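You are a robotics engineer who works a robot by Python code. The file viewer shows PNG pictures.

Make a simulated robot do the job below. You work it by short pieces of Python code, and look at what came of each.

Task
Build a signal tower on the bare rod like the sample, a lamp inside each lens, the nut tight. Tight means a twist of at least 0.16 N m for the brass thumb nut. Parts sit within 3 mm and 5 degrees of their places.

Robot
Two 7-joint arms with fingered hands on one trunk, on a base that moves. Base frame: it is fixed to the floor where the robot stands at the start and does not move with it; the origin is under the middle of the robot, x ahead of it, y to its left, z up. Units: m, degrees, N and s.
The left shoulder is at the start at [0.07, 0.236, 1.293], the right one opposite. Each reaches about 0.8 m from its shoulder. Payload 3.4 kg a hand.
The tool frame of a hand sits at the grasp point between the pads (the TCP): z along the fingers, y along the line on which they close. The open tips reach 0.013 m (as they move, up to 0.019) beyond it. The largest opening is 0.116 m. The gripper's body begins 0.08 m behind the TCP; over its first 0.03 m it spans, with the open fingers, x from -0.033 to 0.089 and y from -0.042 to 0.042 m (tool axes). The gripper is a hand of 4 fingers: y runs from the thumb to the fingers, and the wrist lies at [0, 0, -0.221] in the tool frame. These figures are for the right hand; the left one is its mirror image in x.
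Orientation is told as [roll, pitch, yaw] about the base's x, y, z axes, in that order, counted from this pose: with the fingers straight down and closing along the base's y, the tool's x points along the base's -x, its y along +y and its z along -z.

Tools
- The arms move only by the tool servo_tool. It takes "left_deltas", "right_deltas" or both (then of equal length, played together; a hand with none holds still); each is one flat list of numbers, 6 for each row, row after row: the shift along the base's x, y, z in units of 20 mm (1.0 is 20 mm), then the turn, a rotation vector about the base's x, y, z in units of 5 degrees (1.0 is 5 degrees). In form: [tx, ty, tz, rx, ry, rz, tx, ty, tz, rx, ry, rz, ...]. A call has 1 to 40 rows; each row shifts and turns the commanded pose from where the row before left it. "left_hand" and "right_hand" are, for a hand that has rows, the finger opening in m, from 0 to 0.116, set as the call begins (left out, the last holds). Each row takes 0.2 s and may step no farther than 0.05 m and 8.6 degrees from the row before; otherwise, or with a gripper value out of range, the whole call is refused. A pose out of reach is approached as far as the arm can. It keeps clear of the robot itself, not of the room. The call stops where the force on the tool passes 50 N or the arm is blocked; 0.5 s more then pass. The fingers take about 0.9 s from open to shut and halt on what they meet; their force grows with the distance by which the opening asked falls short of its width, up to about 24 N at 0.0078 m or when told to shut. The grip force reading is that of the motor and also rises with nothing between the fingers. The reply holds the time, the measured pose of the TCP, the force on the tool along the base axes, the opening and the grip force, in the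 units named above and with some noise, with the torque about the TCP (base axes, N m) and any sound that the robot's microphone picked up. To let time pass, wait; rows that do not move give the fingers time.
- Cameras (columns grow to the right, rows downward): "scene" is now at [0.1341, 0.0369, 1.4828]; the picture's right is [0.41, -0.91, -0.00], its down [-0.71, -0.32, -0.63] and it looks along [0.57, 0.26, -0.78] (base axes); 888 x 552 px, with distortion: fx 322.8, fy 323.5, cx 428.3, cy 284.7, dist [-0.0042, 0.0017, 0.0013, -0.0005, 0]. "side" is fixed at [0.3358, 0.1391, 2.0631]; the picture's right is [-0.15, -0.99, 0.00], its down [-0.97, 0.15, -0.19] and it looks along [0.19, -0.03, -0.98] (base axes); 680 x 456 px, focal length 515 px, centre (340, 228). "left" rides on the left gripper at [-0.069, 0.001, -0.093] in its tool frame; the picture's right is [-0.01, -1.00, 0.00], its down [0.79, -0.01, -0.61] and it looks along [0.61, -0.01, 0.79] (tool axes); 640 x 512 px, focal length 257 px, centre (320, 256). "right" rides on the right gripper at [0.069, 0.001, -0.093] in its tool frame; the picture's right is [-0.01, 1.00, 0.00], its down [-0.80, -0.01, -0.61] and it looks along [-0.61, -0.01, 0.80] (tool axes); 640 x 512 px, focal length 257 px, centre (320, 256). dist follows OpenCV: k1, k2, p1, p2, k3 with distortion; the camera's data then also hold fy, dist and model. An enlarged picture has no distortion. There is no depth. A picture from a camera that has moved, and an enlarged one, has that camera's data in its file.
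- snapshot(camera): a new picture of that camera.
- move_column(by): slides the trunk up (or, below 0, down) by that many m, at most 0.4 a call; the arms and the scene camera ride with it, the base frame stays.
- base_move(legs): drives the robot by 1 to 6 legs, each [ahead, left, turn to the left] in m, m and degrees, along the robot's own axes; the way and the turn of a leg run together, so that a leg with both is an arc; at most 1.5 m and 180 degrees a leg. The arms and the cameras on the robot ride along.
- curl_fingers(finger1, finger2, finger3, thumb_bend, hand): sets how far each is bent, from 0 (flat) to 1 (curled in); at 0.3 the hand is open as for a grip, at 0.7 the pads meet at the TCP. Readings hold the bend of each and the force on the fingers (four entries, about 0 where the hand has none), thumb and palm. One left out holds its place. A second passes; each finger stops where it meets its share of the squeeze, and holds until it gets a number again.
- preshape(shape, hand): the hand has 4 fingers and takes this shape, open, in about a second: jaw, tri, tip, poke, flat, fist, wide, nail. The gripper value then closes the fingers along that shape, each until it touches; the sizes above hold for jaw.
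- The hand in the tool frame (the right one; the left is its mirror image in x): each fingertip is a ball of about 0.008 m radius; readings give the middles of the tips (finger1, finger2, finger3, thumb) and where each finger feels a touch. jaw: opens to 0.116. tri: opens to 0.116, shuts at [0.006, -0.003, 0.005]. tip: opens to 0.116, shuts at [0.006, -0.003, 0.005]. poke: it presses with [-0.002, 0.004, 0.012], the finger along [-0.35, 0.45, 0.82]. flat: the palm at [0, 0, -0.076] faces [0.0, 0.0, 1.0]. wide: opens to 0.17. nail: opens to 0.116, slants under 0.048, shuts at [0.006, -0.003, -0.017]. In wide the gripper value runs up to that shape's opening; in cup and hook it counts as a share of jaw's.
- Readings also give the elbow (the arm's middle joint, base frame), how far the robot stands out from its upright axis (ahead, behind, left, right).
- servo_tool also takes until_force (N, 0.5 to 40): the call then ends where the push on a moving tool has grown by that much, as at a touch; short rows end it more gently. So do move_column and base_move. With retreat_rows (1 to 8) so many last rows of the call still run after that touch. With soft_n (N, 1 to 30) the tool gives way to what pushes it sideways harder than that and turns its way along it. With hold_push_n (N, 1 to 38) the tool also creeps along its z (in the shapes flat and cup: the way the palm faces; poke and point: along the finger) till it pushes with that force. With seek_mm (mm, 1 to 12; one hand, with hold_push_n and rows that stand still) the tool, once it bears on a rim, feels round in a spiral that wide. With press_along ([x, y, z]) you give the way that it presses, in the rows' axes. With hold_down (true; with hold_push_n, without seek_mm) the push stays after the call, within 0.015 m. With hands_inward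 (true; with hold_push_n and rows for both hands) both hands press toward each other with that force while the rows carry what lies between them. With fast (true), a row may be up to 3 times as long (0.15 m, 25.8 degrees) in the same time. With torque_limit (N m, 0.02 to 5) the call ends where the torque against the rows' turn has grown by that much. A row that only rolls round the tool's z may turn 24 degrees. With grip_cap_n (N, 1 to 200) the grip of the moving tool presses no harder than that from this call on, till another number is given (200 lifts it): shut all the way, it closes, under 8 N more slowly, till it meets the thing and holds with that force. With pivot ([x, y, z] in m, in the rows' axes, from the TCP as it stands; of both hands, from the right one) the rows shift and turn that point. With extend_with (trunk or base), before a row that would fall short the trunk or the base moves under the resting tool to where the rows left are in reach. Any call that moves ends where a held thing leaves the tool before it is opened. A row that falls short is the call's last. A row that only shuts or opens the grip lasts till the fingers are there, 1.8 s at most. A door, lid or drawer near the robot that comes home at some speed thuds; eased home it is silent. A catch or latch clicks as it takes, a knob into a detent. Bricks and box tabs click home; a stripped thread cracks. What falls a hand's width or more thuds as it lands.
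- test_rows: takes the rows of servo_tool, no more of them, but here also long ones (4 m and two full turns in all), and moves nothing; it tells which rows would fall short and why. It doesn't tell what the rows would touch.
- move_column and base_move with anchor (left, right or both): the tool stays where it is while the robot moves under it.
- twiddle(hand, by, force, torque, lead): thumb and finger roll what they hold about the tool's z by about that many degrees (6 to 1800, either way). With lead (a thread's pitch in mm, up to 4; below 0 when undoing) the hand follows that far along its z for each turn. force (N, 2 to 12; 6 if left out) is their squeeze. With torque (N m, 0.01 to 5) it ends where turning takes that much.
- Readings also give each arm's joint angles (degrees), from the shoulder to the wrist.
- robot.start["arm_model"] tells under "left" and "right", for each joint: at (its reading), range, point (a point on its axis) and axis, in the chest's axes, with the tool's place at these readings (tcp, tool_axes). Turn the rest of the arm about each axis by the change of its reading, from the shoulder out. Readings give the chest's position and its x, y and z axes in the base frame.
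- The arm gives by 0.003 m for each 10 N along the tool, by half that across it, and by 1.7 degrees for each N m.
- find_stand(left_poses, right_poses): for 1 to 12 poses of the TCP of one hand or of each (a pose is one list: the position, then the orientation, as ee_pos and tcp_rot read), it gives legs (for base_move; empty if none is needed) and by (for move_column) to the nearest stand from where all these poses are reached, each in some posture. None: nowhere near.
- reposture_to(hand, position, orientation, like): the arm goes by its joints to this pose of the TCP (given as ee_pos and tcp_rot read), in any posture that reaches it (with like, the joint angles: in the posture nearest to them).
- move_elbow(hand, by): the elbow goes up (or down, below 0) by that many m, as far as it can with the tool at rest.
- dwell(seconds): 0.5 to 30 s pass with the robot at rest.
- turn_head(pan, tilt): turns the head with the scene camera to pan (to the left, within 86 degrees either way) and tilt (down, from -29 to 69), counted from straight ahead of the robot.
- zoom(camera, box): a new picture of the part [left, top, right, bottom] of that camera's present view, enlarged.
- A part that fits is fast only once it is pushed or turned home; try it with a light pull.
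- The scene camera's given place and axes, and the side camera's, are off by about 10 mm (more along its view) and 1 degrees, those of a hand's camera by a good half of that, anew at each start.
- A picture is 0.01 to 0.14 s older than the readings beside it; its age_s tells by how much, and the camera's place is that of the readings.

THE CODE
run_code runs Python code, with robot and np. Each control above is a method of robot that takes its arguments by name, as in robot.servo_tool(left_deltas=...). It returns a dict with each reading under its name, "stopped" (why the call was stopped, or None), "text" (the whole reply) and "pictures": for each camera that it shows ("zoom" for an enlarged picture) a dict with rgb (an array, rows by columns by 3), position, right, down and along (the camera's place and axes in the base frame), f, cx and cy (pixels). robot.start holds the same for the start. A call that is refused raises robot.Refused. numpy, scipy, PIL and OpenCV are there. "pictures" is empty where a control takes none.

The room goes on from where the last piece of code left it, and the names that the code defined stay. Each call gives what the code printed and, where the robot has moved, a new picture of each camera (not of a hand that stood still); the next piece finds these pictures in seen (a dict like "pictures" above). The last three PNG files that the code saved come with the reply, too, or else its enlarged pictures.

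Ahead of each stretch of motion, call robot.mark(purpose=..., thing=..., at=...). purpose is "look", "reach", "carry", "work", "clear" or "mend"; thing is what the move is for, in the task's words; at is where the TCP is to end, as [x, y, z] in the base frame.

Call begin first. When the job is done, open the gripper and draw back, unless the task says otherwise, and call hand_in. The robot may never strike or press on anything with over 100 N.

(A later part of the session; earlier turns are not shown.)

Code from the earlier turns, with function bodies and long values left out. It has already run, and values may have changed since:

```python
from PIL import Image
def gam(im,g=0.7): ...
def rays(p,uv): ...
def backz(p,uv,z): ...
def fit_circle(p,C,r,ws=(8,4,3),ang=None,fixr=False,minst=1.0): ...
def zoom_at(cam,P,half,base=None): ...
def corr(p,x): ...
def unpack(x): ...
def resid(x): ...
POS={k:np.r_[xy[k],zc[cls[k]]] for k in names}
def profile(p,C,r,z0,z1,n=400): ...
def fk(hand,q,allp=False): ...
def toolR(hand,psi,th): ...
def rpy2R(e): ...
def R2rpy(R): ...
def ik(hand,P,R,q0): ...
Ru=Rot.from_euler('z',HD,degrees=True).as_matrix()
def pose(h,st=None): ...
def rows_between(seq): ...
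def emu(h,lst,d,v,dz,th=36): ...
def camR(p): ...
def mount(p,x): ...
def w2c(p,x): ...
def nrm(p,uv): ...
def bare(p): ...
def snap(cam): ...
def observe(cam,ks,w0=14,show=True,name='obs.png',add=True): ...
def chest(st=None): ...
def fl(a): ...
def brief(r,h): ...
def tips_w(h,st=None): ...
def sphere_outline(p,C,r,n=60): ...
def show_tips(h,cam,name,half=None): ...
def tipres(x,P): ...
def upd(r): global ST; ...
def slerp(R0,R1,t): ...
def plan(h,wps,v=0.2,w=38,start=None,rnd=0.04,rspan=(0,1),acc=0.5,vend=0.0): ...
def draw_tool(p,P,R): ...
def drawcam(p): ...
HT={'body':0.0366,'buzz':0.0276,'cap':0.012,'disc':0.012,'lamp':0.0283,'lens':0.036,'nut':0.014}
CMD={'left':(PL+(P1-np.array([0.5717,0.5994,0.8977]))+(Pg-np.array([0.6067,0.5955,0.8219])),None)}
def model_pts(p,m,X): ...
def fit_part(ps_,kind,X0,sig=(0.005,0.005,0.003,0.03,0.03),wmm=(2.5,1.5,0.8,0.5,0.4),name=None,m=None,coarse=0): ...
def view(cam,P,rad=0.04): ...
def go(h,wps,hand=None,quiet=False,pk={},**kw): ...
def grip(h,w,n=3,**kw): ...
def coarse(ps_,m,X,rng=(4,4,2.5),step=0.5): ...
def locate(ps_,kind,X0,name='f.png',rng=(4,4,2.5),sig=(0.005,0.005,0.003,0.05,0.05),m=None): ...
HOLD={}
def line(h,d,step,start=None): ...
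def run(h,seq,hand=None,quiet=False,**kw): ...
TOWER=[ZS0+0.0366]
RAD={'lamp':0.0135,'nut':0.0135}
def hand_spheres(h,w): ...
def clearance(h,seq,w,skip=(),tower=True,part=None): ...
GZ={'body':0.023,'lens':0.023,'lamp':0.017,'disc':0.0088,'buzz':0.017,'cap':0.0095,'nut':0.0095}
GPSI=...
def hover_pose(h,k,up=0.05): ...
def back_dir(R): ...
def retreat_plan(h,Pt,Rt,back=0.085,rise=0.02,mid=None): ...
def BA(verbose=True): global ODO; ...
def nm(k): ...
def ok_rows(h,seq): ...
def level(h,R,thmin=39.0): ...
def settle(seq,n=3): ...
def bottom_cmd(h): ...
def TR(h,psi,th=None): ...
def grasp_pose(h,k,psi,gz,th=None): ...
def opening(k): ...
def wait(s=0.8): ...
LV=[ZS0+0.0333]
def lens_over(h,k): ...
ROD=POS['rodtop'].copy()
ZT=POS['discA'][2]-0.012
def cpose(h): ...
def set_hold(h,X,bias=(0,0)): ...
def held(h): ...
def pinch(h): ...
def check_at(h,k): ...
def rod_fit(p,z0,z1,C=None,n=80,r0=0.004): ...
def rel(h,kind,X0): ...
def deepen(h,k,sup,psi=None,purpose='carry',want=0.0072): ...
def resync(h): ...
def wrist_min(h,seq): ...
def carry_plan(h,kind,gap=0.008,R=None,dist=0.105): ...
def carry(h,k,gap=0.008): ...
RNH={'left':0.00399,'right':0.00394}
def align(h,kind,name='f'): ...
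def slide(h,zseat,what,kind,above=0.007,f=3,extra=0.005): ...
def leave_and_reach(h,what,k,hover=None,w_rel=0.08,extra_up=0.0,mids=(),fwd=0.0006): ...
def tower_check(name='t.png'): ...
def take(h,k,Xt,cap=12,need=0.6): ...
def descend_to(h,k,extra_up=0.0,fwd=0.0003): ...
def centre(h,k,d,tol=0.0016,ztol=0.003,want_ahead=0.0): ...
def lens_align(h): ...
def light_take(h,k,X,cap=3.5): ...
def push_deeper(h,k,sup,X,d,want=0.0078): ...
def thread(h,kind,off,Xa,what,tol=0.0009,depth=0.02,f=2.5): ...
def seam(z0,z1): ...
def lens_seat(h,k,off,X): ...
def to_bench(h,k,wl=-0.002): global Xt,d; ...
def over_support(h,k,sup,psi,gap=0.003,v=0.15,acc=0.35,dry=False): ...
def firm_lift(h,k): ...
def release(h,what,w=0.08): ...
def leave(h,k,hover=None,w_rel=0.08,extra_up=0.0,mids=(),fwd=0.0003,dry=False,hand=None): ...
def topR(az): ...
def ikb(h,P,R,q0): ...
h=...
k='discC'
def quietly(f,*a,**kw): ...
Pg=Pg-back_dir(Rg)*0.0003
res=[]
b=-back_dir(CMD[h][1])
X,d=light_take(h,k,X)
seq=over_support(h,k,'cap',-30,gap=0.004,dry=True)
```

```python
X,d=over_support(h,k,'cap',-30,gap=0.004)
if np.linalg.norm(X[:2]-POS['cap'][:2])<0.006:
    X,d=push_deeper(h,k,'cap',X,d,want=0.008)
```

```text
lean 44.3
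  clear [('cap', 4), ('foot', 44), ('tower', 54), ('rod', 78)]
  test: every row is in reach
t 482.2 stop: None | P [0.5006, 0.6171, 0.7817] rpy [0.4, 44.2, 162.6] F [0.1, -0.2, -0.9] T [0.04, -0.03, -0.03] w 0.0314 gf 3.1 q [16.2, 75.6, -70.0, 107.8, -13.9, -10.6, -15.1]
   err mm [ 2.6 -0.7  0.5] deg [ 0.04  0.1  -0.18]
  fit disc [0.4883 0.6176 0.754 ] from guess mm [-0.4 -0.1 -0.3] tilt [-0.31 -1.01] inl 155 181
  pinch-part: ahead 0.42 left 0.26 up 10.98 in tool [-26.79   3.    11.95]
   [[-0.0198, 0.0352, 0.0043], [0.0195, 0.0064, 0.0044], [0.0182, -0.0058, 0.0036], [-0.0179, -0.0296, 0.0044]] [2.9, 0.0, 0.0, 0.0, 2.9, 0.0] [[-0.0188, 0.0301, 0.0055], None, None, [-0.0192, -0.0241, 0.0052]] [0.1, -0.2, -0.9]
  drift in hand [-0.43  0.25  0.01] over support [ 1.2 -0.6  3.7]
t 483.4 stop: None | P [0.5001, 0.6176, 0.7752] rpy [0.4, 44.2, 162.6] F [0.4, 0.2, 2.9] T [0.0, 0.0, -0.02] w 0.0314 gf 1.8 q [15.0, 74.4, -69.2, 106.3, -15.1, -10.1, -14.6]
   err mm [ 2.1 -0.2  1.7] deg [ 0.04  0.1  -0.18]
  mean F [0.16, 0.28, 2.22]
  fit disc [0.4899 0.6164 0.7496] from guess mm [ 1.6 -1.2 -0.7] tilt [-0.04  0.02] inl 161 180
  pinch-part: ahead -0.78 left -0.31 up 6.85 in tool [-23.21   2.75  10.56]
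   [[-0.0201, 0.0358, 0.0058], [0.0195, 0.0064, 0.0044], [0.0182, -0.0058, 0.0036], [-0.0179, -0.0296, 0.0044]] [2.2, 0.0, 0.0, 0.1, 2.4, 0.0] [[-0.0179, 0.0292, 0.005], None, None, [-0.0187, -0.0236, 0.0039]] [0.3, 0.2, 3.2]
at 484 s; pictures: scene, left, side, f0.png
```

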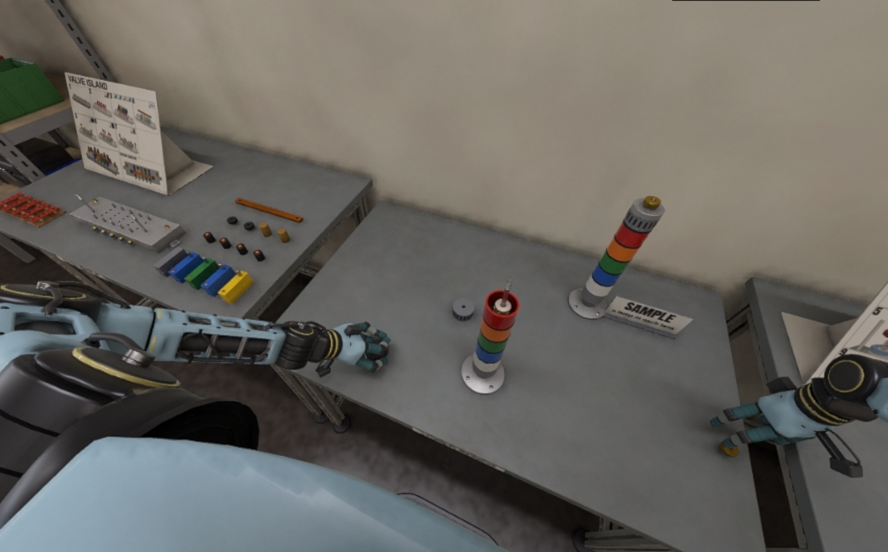

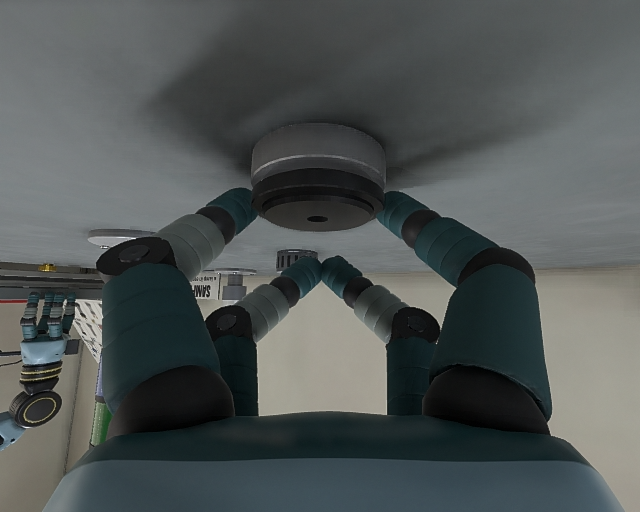

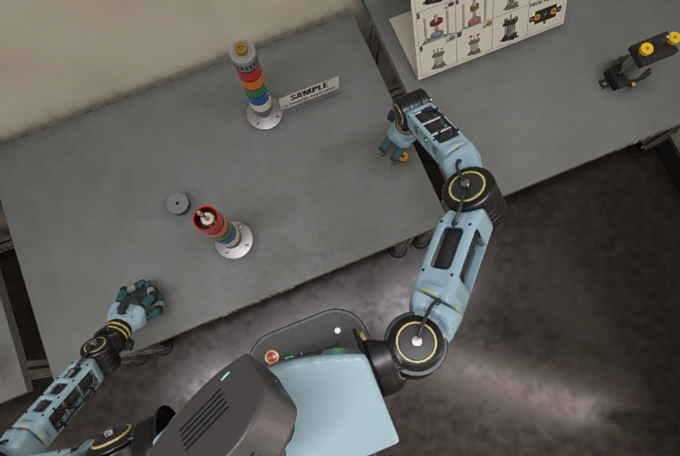

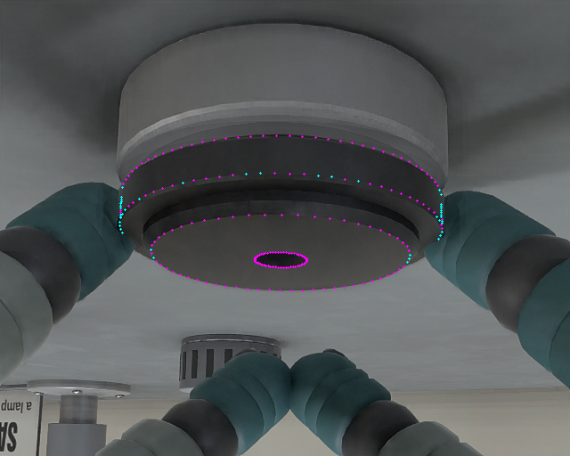

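```python
def align(h,kind,name='f'):
    Xh=held(h); rad=0.04 if kind not in RAD else 0.028
    Xa=locate([view(h,Xh[:3]+[0,0,HT[kind]/2],rad)],kind,Xh,name=name+'0.png',rng=(2.4,2.4,2))
    z0=max(ROD[2]-0.06,TOWER[0]+0.008); z1=max(ROD[2]-0.02,z0+0.008)
    l1,r1,n1,s1,D=rod_fit(view(h,np.r_[ROD[:2],(z0+z1)/2],0.022),z0,z1)
    ps_=view('scene',ROD,0.07); l2,r2,n2,s2,_=rod_fit(ps_,TOWER[0]+0.003,TOWER[0]+0.014)
    if s2>0.00012 or abs(r2-0.00394)>0.00012 or abs(l2)>0.0005: print('  scene rod fit poor',l2,r2,s2); l2=0.00008
    Xs=locate([ps_],kind,Xa,name=name+'1.png',sig=(0.003,0.003,0.001,0.005,0.005),rng=(2.4,2.4,0.5))
    da=Xa[:2]-ROD[:2]; o1=da@n1-l1; o2=(Xs[:2]-ROD[:2])@n2-l2; f1=np.array([n1[1],-n1[0]]); rg=da@f1-D*(RNH[h]/r1-1)
    sg=np.array([0.12,0.2,0.8,0.9 if abs(rg-da@f1)<0.003 else 99]); A=np.array([n1,n2,f1,f1])/sg[:,None]; b=np.array([o1,o2,da@f1,rg])/sg; off=np.linalg.lstsq(A,b,rcond=None)[0]
    print('  rod lat hand %.2f r %.3f sd %.2f | scene %.2f r %.2f sd %.2f'%tuple(1000*np.array([l1,r1,s1,l2,r2,s2])))
    print('  offsets: hand lat %.2f range %.2f/%.2f scene lat %.2f ->'%(o1*1000,da@f1*1000,rg*1000,o2*1000),(off*1000).round(2),'resid',((A@off-b)*sg*1000).round(2),'gap %.1f'%((Xa[2]-ROD[2])*1000))
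    set_hold(h,Xa); return off,Xa
X,d=firm_lift(h,k)
off,Xa=carry(h,k)
```

```text
fit disc [0.4905 0.6166 0.7555] from guess mm [-0.4 -0.1 -0.3] tilt [ 0.17 -0.1 ] inl 164 187
  pinch-part: ahead -0.09 left 0.31 up 7.55 in tool [-23.65   2.98  10.53]
   [[-0.019, 0.035, 0.0057], [0.019, 0.0056, 0.0033], [0.0182, -0.0058, 0.0036], [-0.0179, -0.0296, 0.0044]] [5.2, 0.0, 0.0, 0.0, 5.1, 0.1] [[-0.018, 0.0301, 0.0045], None, None, [-0.0191, -0.0245, 0.0041]] [0.2, -0.6, 0.4]
  lean 44.1
  wrist near 0.248
  wrist near 0.265
  clear [('cap', 11), ('rod', 13), ('tower', 65), ('foot', 160)]
  test: every row is in reach
  wrist 0.283
t 489.2 stop: None | P [0.6083, 0.385, 1.1066] rpy [0.7, 44.4, 150.6] F [0.0, -0.5, -0.8] T [-0.02, 0.03, 0.0] w 0.0309 gf 5.8 q [73.9, 48.8, -69.5, 130.6, 60.2, -67.3, -50.3]
   err mm [ 1.6 -0.8  1.4] deg [-0.22 -0.25 -0.39]
  forces [4.8, 0.0, 0.0, 0.0, 4.9, 0.1]
  fit disc [0.5984 0.386  1.0807] from guess mm [ 0.5  0.3 -0.1] tilt [-0.38 -0.39] inl 169 182
  fit disc [0.5979 0.388  1.0802] from guess mm [-0.5  2.  -0.5] tilt [-0.45 -0.34] inl 102 121
  rod lat hand -1.17 r 3.992 sd 0.03 | scene -0.02 r 3.94 sd 0.04
  offsets: hand lat 0.38 range 2.38/2.42 scene lat -0.16 -> [ 1.05 -0.1 ] resid [ 0.06 -0.23 -1.41 -1.45] gap 7.5
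at 490 s; pictures: scene, left, side, f0.png, f1.png
```

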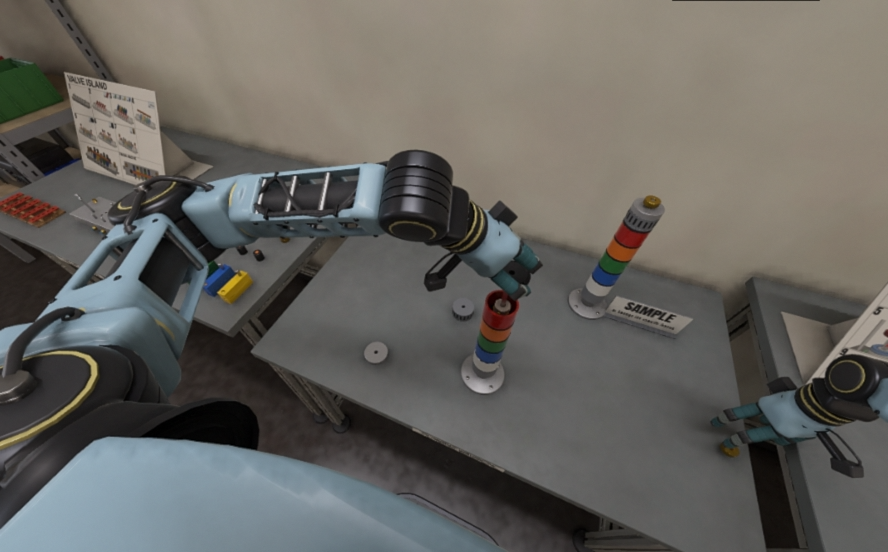

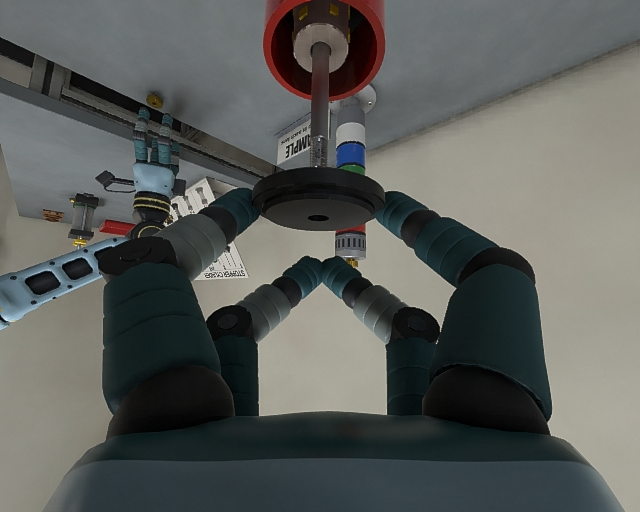

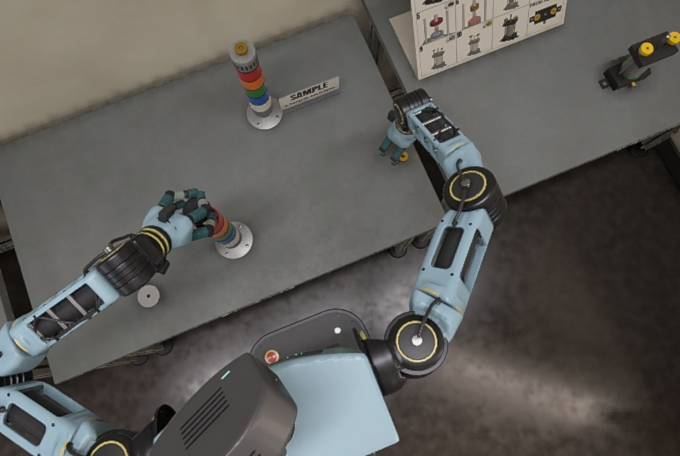

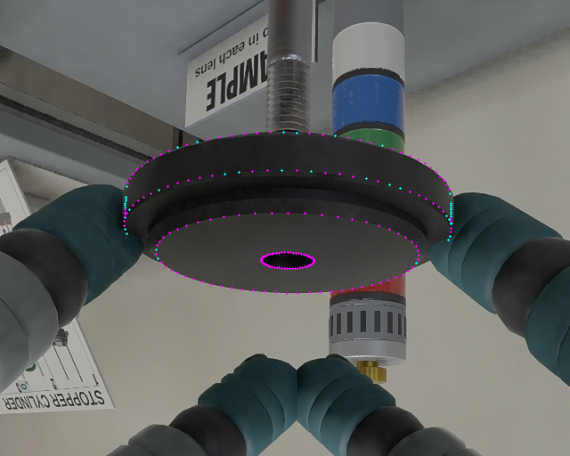

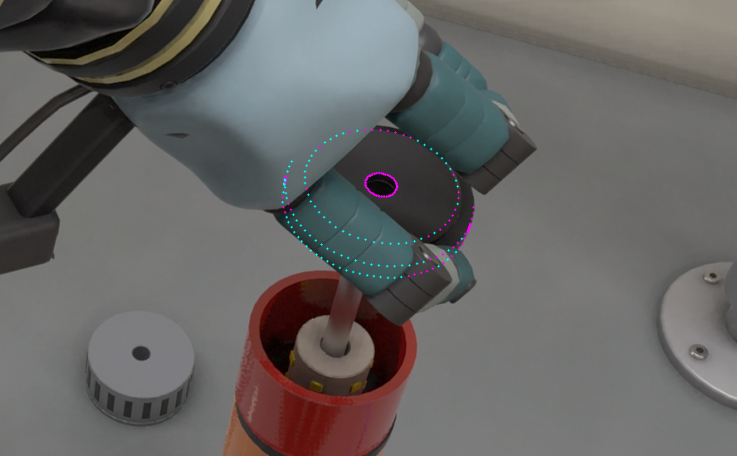

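```python
good=thread(h,'disc',off+[0.0003,-0.0002],Xa,'black disc',tol=0.0011); print(good)
if good:
    X=slide(h,LV[0]+0.036-0.0028,'black disc','disc')
    p=view(h,X[:3]+[0,0,0.0],0.036); Image.fromarray(gam(p['rgb'])).save('f0.png')
```

```text
fit disc [0.5978 0.3887 1.0761] from guess mm [-0.2  0.1  0.1] tilt [-0.29 -0.35] inl 177 188
  fit disc [0.5965 0.3888 1.0762] from guess mm [-1.3  0.2  0.1] tilt [-0.32 -0.32] inl 99 116
  rod lat hand 0.55 r 4.006 sd 0.05 | scene -0.02 r 3.93 sd 0.05
  offsets: hand lat 0.72 range 0.52/0.96 scene lat 1.04 -> [-0.    0.89] resid [ 0.05 -0.18 -0.98 -1.42] gap 2.8
t 494.8 stop: None | P [0.607, 0.3868, 1.0784] rpy [0.7, 44.4, 150.6] F [0.5, -0.9, -0.1] T [0.01, -0.01, 0.02] w 0.0309 gf 5.6 q [70.4, 49.7, -71.8, 131.1, 55.4, -64.6, -49.8]
   err mm [1.6 1.3 0.1] deg [-0.22 -0.25 -0.39]
  fit disc [0.5981 0.3863 1.0539] from guess mm [ 0.3 -0.2 -0.1] tilt [-0.69 -0.9 ] inl 158 177
True
t 496.2 stop: None | P [0.6062, 0.3855, 1.0448] rpy [0.7, 44.4, 150.6] F [-0.5, 0.6, -1.0] T [0.02, -0.03, 0.03] w 0.0309 gf 5.6 q [66.2, 49.9, -74.5, 130.3, 49.4, -61.2, -49.4]
   err mm [0.8 0.  1.1] deg [-0.22 -0.25 -0.39]
  fit disc [0.5982 0.3882 1.0192] from guess mm [-0.3  0.1  0.1] tilt [-0.17 -0.1 ] inl 160 183
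t 497.9 stop: stopped in row 6 (left hand): the force on the tool changed by as much as was asked; the commanded pose now lies on the row's line, as far along as the tool got | P [0.6077, 0.3861, 1.0362] rpy [0.7, 44.4, 150.6] F [0.3, 0.0, 0.9] T [0.02, 0.02, -0.02] w 0.0281 gf 7.1 q [65.3, 50.0, -75.0, 130.2, 48.2, -60.6, -49.3]
   err mm [2.3 0.6 4.5] deg [-0.22 -0.25 -0.39]
  fit disc [0.5956 0.3874 1.0117] from guess mm [-1.   0.8  0.8] tilt [0.17 0.33] inl 153 170
   over seat mm -0.8 -0.4 [6.4, 0.1, 0.1, 0.1, 6.4, 0.0]
at 498 s; pictures: scene, left, side, f2.png, f1.png, f0.png
```

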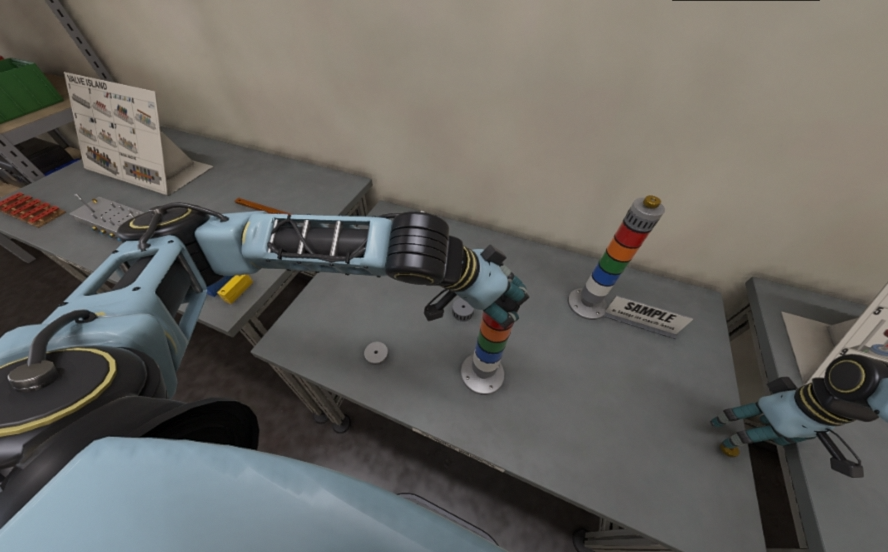

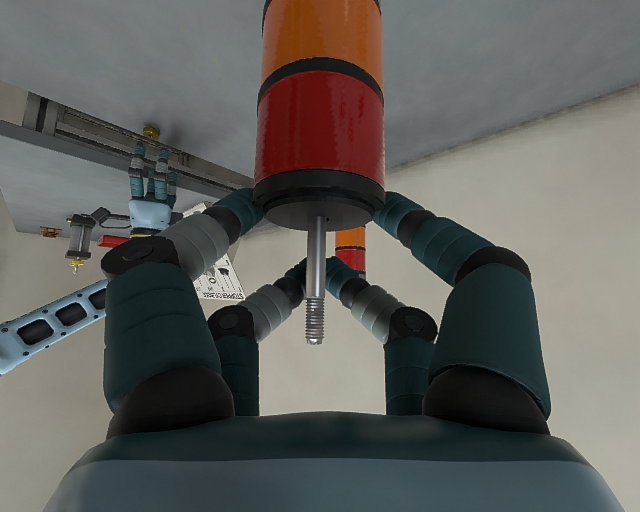

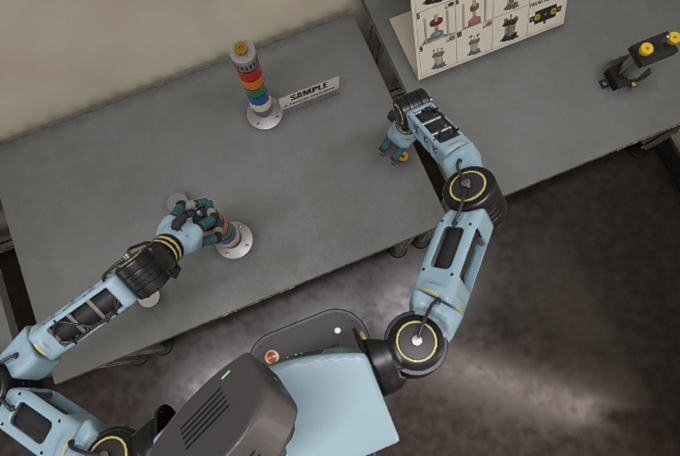

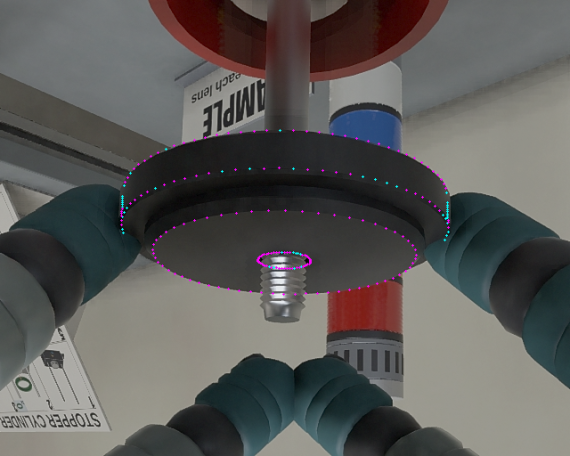

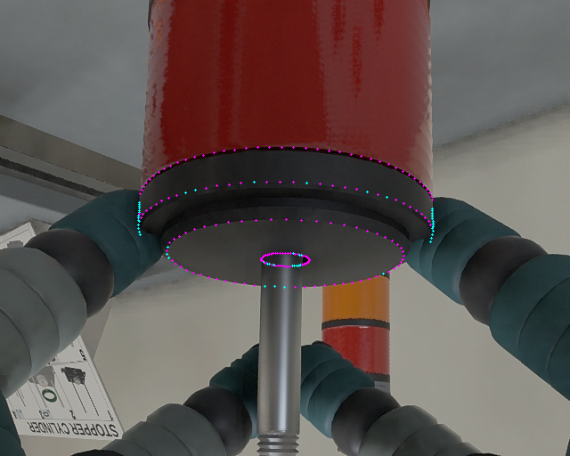

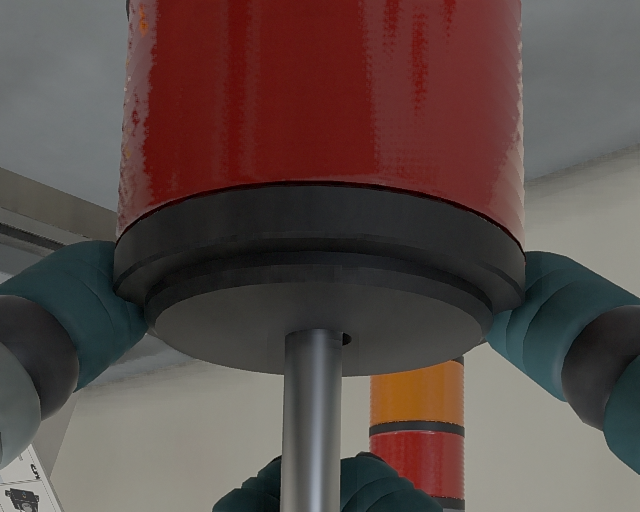

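```python
LV[0]+=0.042; TOWER[0]=LV[0]+0.0036
k='buzz'; seq=None
for mids in([],[(0.06,0.12,0.93)]):
    try:
        seq=leave(h,k,mids=mids,dry=True,fwd=0.0); break
    except RuntimeError as e: print(e)
if seq is None:
    Pg,Rg=grasp_pose(h,k,GPSI[k],GZ['buzz']); P,R=CMD[h]
    for back,rise,side in((0.065,-0.03,0.0),(0.065,-0.05,0),(0.07,-0.06,0)):
        w1=P+back_dir(R)*back+[0,0,rise]
        s_=plan(h,[(w1,None),(np.r_[ROD[:2],0]+Ru@np.array([0.05,0.11,0.92]),None),(Pg+[0,0,0.045],None),(Pg,Rg)],start=CMD[h],v=0.16,rspan=(0.25,0.85),rnd=0.025,acc=0.35)
        c=clearance(h,s_,0.08); wm=wrist_min(h,s_); print(wm)
        if c>0.005 and wm>0.262 and ok_rows(h,s_): seq=s_; break
if seq is not None:
    release(h,'black disc')
    p=view(h,X[:3]+[0,0,0.0],0.036); Image.fromarray(gam(p['rgb'])).save('f1.png')
    robot.mark(purpose='reach',thing=nm(k),at=fl(seq[-1][0])); r=run(h,seq); wait(0.5); Xt,d=check_at(h,k)
```

```text
clear [('tower', -21), ('rod', 3), ('buzz', 11), ('foot', 59)]
  wrist 0.244
  clear [('tower', -15), ('rod', 9), ('buzz', 11), ('foot', 59)]
  wrist 0.235
  clear [('tower', -24), ('rod', 0), ('buzz', 11), ('foot', 59)]
  wrist 0.25
  clear [('tower', -10), ('buzz', 11), ('rod', 14), ('foot', 59)]
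  wrist 0.222
  clear [('tower', -18), ('rod', 6), ('buzz', 11), ('foot', 59)]
  wrist 0.244
no path
  clear [('tower', 0), ('buzz', 11), ('rod', 24), ('foot', 59)]
  wrist 0.24
  clear [('tower', 5), ('buzz', 11), ('rod', 29), ('foot', 59)]
  wrist 0.231
  clear [('tower', -3), ('buzz', 11), ('rod', 21), ('foot', 59)]
  wrist 0.248
  clear [('tower', 9), ('buzz', 11), ('rod', 29), ('foot', 59)]
  wrist 0.222
  clear [('tower', 3), ('buzz', 11), ('rod', 27), ('foot', 59)]
  wrist 0.244
no path
  clear [('tower', -8), ('buzz', 11), ('rod', 16), ('foot', 59)]
0.2581545677381141
  clear [('tower', -8), ('buzz', 11), ('rod', 16), ('foot', 59)]
0.26572580518941247
  clear [('tower', -6), ('buzz', 11), ('rod', 18), ('foot', 59)]
0.26222241740006064
at 498 s; pictures: none, as the robot has not moved
```

```python
Pg,Rg=grasp_pose(h,k,GPSI[k],GZ['buzz']); P,R=CMD[h]; res=[]
for back,rise in((0.06,-0.035),(0.065,-0.05),(0.07,-0.065)):
    for m in((-0.01,0.11,0.93),(0.0,0.115,0.92),(0.015,0.12,0.91),(0.02,0.13,0.9)):
        w1=P+back_dir(R)*back+[0,0,rise]
        s_=plan(h,[(w1,None),(np.r_[ROD[:2],0]+Ru@np.array(m),None),(Pg+[0,0,0.045],None),(Pg,Rg)],start=CMD[h],v=0.15,rspan=(0.3,0.85),rnd=0.025,acc=0.35)
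        c=quietly(clearance,h,s_,0.08); wm=wrist_min(h,s_); res.append((c,wm,s_)); print(back,rise,m,round(c*1000,1),round(wm,3))
```

```text
0.06 -0.035 (-0.01, 0.11, 0.93) 8.6 0.261
0.06 -0.035 (0.0, 0.115, 0.92) 8.6 0.262
0.06 -0.035 (0.015, 0.12, 0.91) 4.5 0.263
0.06 -0.035 (0.02, 0.13, 0.9) 5.1 0.262
0.065 -0.05 (-0.01, 0.11, 0.93) 8.6 0.26
0.065 -0.05 (0.0, 0.115, 0.92) 8.6 0.261
0.065 -0.05 (0.015, 0.12, 0.91) 7.0 0.262
0.065 -0.05 (0.02, 0.13, 0.9) 7.8 0.262
0.07 -0.065 (-0.01, 0.11, 0.93) 8.5 0.262
0.07 -0.065 (0.0, 0.115, 0.92) 8.5 0.262
0.07 -0.065 (0.015, 0.12, 0.91) 8.5 0.262
0.07 -0.065 (0.02, 0.13, 0.9) 8.5 0.262
at 498 s; pictures: none, as the robot has not moved
```

```python
seq=res[11][2]
if clearance(h,seq,0.08)>0.005 and ok_rows(h,seq):
    release(h,'black disc')
    p=view(h,X[:3]+[0,0,0.0],0.036); Image.fromarray(gam(p['rgb'])).save('f1.png')
    robot.mark(purpose='reach',thing=nm(k),at=fl(seq[-1][0])); r=run(h,seq); wait(0.5); Xt,d=check_at(h,k)
```

```text
clear [('tower', 9), ('buzz', 11), ('rod', 29), ('foot', 59)]
  test: every row is in reach
   tips [[-0.0189, 0.0487, 0.005], [0.0186, 0.0469, 0.0055], [0.0186, -0.0469, 0.0054], [-0.0192, -0.0483, 0.0051]] [0.1, 0.0, 0.0, 0.0, 0.0, 0.1]
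t 502.9 stop: None | P [0.7234, 0.5163, 0.7731] rpy [0.1, 44.3, 167.1] F [0.3, -0.1, -0.6] T [0.01, 0.02, 0.01] w 0.081 gf 0.0 q [45.7, 33.4, -80.5, 71.4, 29.0, -23.9, -50.5]
   err mm [0.9 1.7 1. ] deg [-0.14 -0.28 -0.47]
  fit buzz [0.7111 0.5174 0.7377] from guess mm [-1.4  0.6 -0.6] tilt [0.05 0.02] inl 106 129
  pinch-part: ahead 1.1 left 1.1 up 16.7
at 503 s; pictures: scene, left, side, f1.png, f0.png
```

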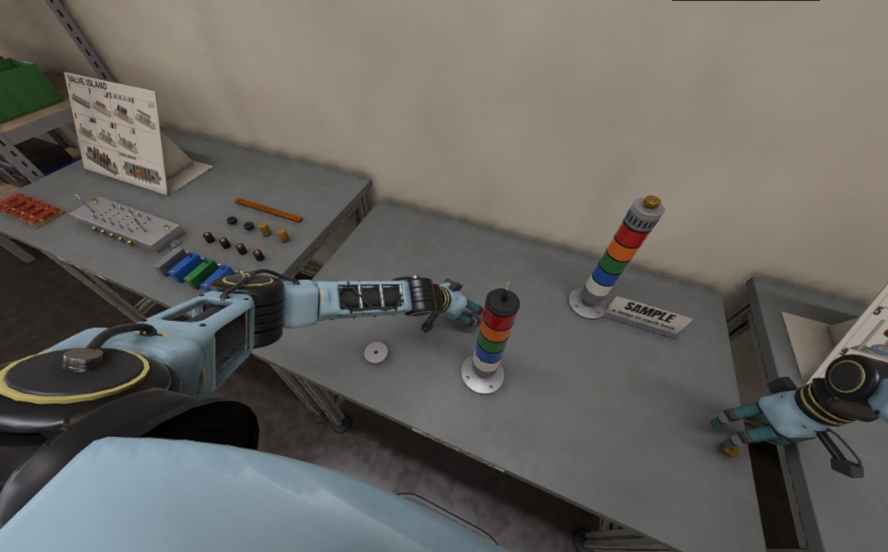

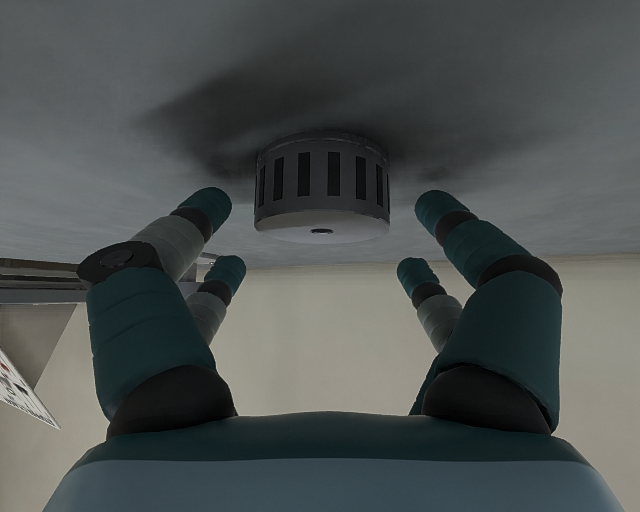

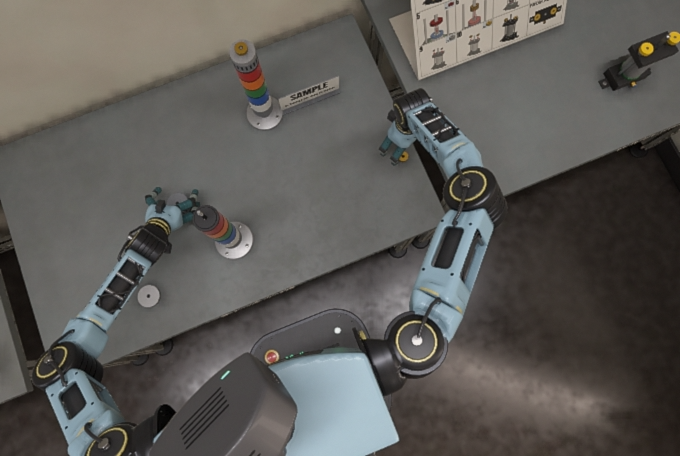

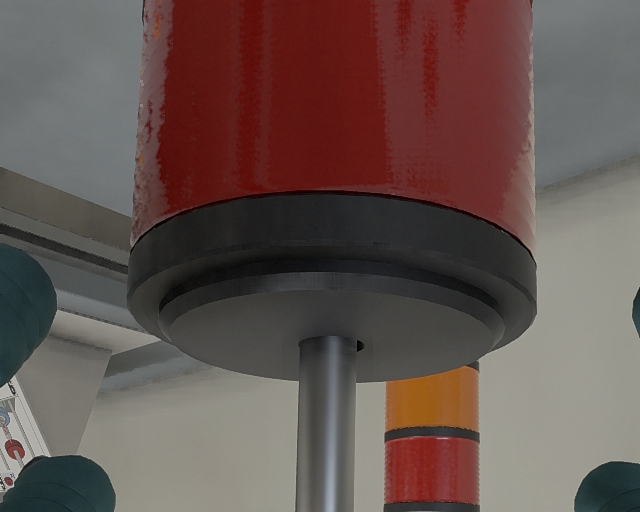

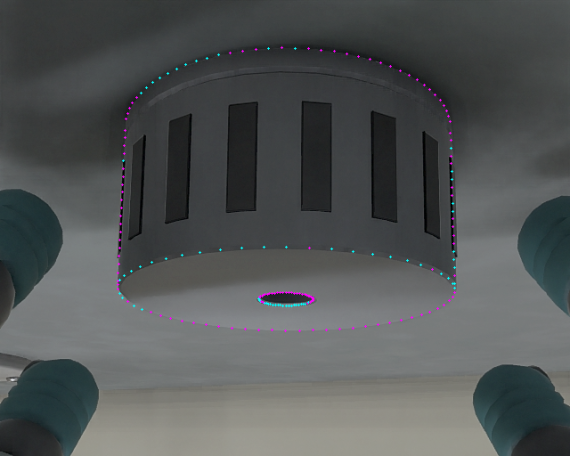

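```python
X=take(h,k,Xt)
off,Xa=carry(h,k)
```

```text
tips [[-0.0184, 0.0341, 0.0045], [0.0189, 0.0266, 0.0055], [0.0186, -0.0264, 0.0055], [-0.0192, -0.033, 0.0055]] [0.5, 0.0, 0.1, 0.0, 0.3, 0.1]
  forces [11.1, 0.1, 0.0, 0.1, 11.1, 0.0] gf 11.3 F [0.01, 0.05, 0.15] tips [-0.0188, 0.0337, 0.0038] [-0.0198, -0.0312, 0.0042]
  fit buzz [0.7102 0.5179 0.738 ] from guess mm [-1.2  0.6  0.3] tilt [ 0.32 -0.65] inl 126 158
  pinch-part [ 1.2 -0.6 16.8]
  lean 43.7
  clear [('rod', 13), ('tower', 37), ('foot', 67), ('cap', 97)]
  test: every row is in reach
  wrist 0.299
t 511.2 stop: None | P [0.6087, 0.3837, 1.1147] rpy [0.9, 43.7, 150.8] F [-0.5, 0.1, -1.0] T [-0.04, 0.01, 0.04] w 0.0312 gf 12.3 q [80.1, 48.9, -73.7, 130.0, 63.3, -66.1, -48.6]
   err mm [0.4 1.  0.4] deg [-0.17  0.1  -0.32]
  forces [11.0, 0.0, 0.0, 0.0, 10.9, 0.1]
  fit buzz [0.5979 0.3859 1.0785] from guess mm [ 1.2 -0.9 -0.3] tilt [-0.17  0.24] inl 133 156
  scene rod fit poor -0.00012540528482189197 0.003786074083273321 5.1867461287087876e-05
  fit buzz [0.5982 0.3877 1.0782] from guess mm [ 0.4  1.8 -0.4] tilt [-0.17  0.14] inl 112 129
  rod lat hand -1.00 r 3.951 sd 0.04 | scene 0.08 r 3.79 sd 0.05
  offsets: hand lat -0.11 range 1.96/0.92 scene lat -0.62 -> [ 0.77 -0.52] resid [ 0.02 -0.09 -1.03  0.01] gap 5.3
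at 512 s; pictures: scene, left, side, f0.png, f1.png
```

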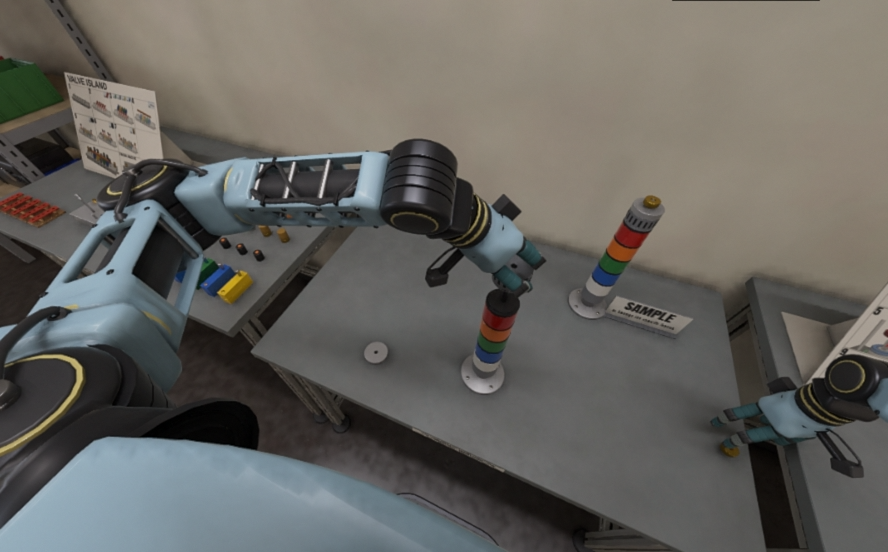

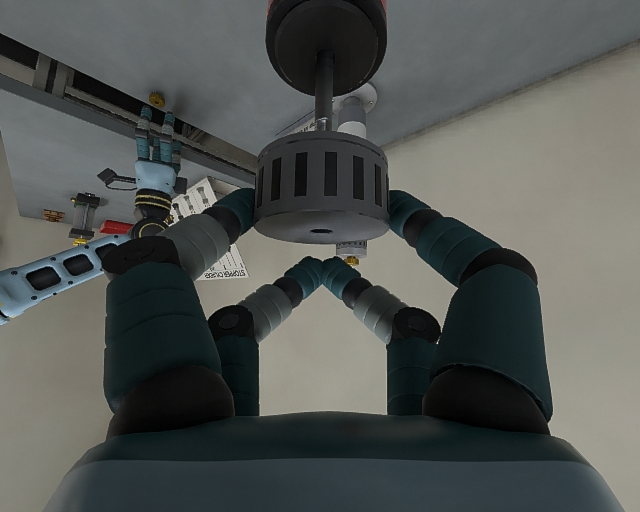

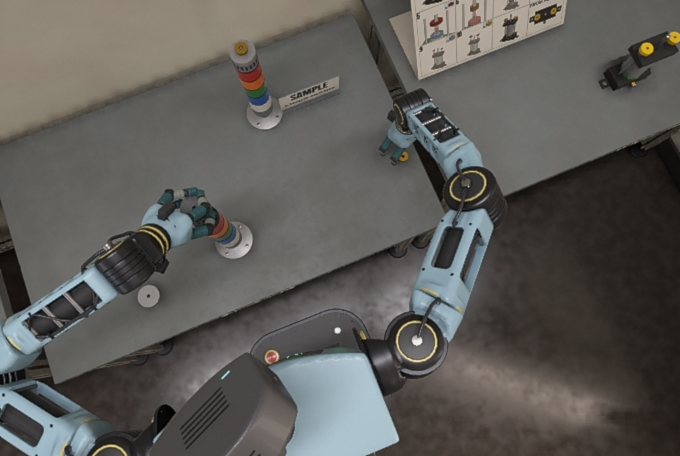

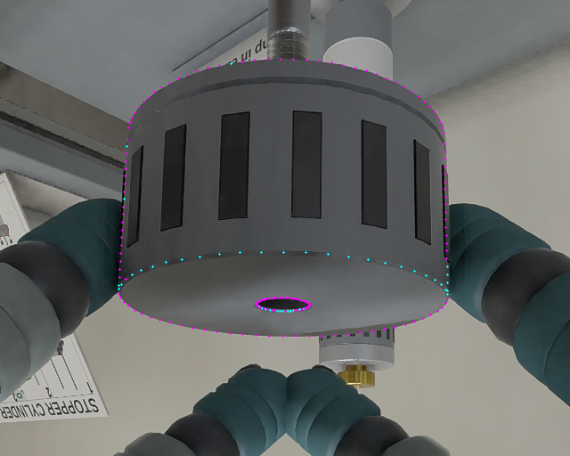

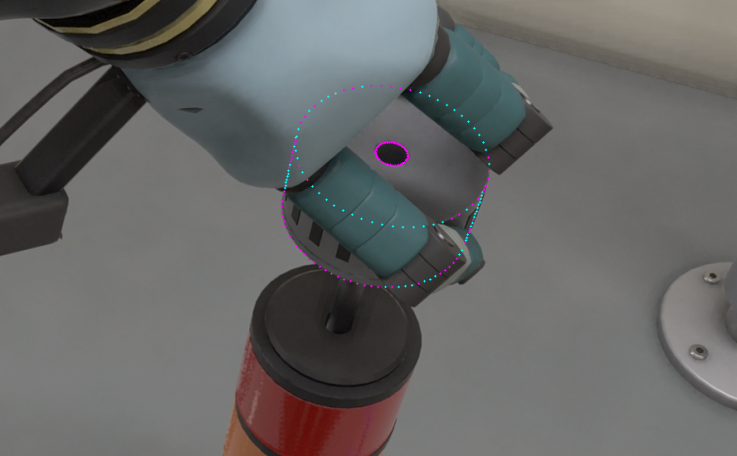

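```python
good=thread(h,'buzz',off,Xa,'slotted buzzer',tol=0.0011,depth=0.03); print(good)
if good:
    X=slide(h,LV[0],'slotted buzzer','buzz',f=4)
    p=view(h,X[:3]+[0,0,0.006],0.04); Image.fromarray(gam(p['rgb'])).save('f0.png')
    print([(round(z-X[2]*1000,1),g) for z,g in profile(p,X[:3],0.0278,X[2]-0.014,X[2]+0.006,200)])
```

```text
t 514.8 stop: stopped in row 11 (left hand): the force on the tool changed by as much as was asked; the commanded pose now lies on the row's line, as far along as the tool got | P [0.6097, 0.384, 1.0923] rpy [1.0, 43.6, 150.9] F [-1.9, -1.5, -1.2] T [-0.01, 0.04, 0.02] w 0.0315 gf 12.4 q [77.4, 49.4, -75.4, 130.0, 59.8, -64.1, -48.5]
   err mm [ 2.   1.  13.4] deg [-0.19  0.23 -0.29]
  fit buzz [0.5968 0.3876 1.0577] from guess mm [-0.7 -0.  -0.3] tilt [0.35 1.05] inl 139 153
False
at 515 s; pictures: scene, left, side, f2.png
```

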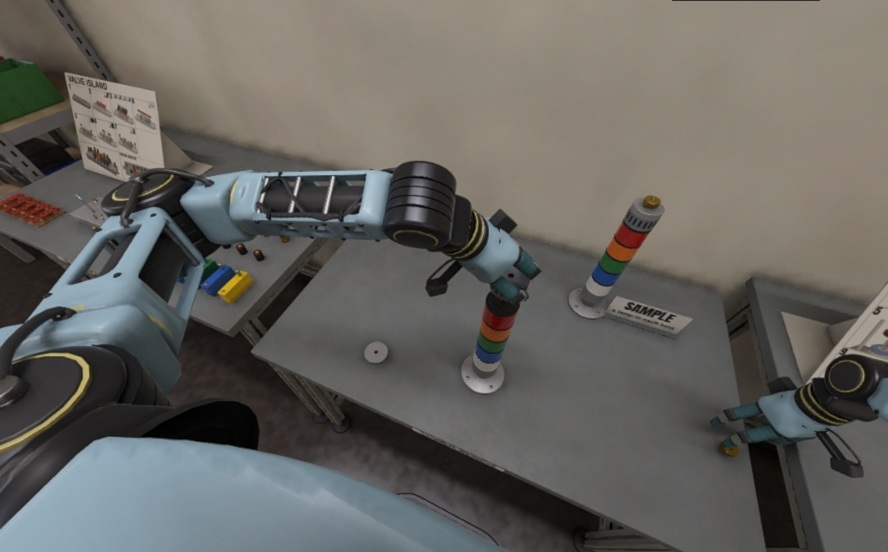

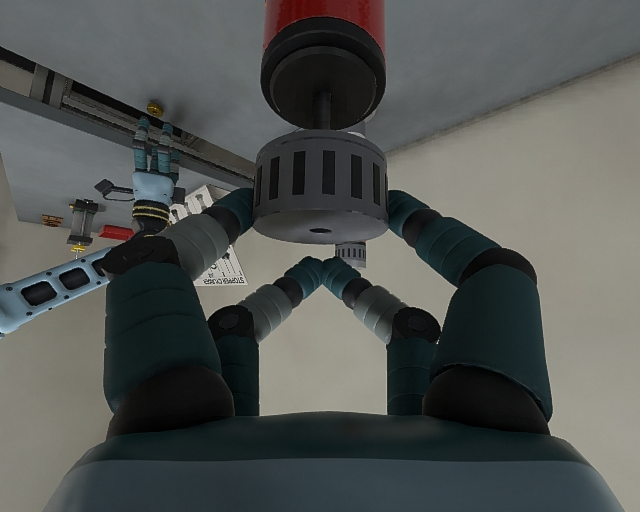

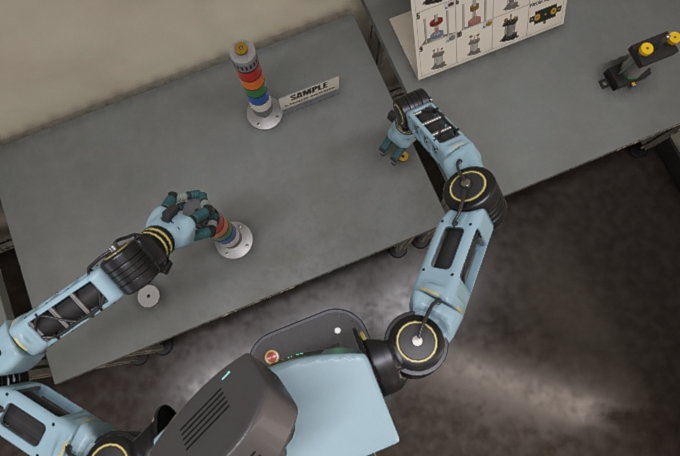

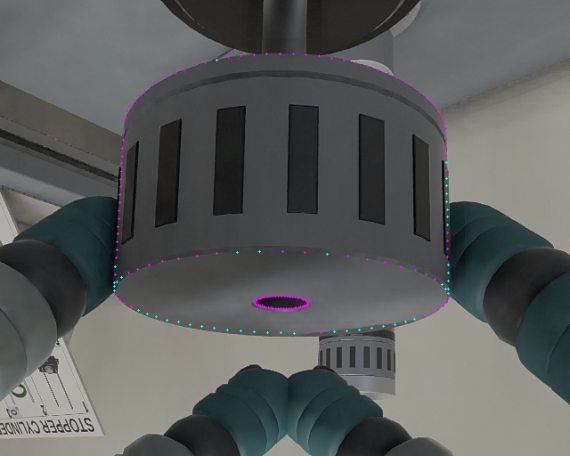

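```python
Xh=held(h); X=locate([view(h,Xh[:3]+[0,0,HT['buzz']/2],0.04)],'buzz',Xh,name='f2.png'); set_hold(h,X)
d_=X[2]-LV[0]
robot.mark(purpose='carry',thing='slotted buzzer',at=fl(CMD[h][0]-[0,0,d_]))
seq=line(h,[-0.0006,-0.0005,-0.006],0.003); seq+=line(h,[0,0,-(d_-0.012)],0.005,seq[-1])[1:]; seq+=line(h,[0,0,-0.011],0.002,seq[-1])[1:]
r=run(h,seq,until_force=5)
Xh=held(h); X=locate([view(h,Xh[:3]+[0,0,HT['buzz']/2],0.045)],'buzz',Xh,name='f1.png'); print('over seat',(X[2]-LV[0])*1000)
p=view(h,X[:3]+[0,0,0.006],0.04); Image.fromarray(gam(p['rgb'])).save('f0.png')
print([(round(z-X[2]*1000,1),g) for z,g in profile(p,X[:3],0.0278,X[2]-0.014,X[2]+0.006,200)])
```

```text
fit buzz [0.5968 0.3876 1.0577] from guess mm [-0.7 -0.1 -0.3] tilt [0.29 1.06] inl 137 152
t 518.2 stop: stopped in row 14 (left hand): the force on the tool changed by as much as was asked; the commanded pose now lies on the row's line, as far along as the tool got | P [0.6081, 0.3836, 1.0564] rpy [0.7, 43.4, 150.9] F [-1.7, -1.2, 0.2] T [0.03, 0.01, 0.02] w 0.0312 gf 12.3 q [72.8, 49.7, -78.4, 129.8, 53.0, -60.9, -47.7]
   err mm [1.  1.1 5.6] deg [ 0.1   0.3  -0.08]
  fit buzz [0.5973 0.388  1.0212] from guess mm [0.2 0.5 0.7] tilt [0.27 0.34] inl 121 158
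over seat -0.01579477857149847
[(np.float64(-8.0), 3.0), (np.float64(-7.1), 36.3), (np.float64(-6.5), 14.7), (np.float64(-0.5), 17.5), (np.float64(0.2), 42.9), (np.float64(2.7), 12.6), (np.float64(3.6), 16.5)]
at 518 s; pictures: scene, left, side, f2.png, f1.png, f0.png
```

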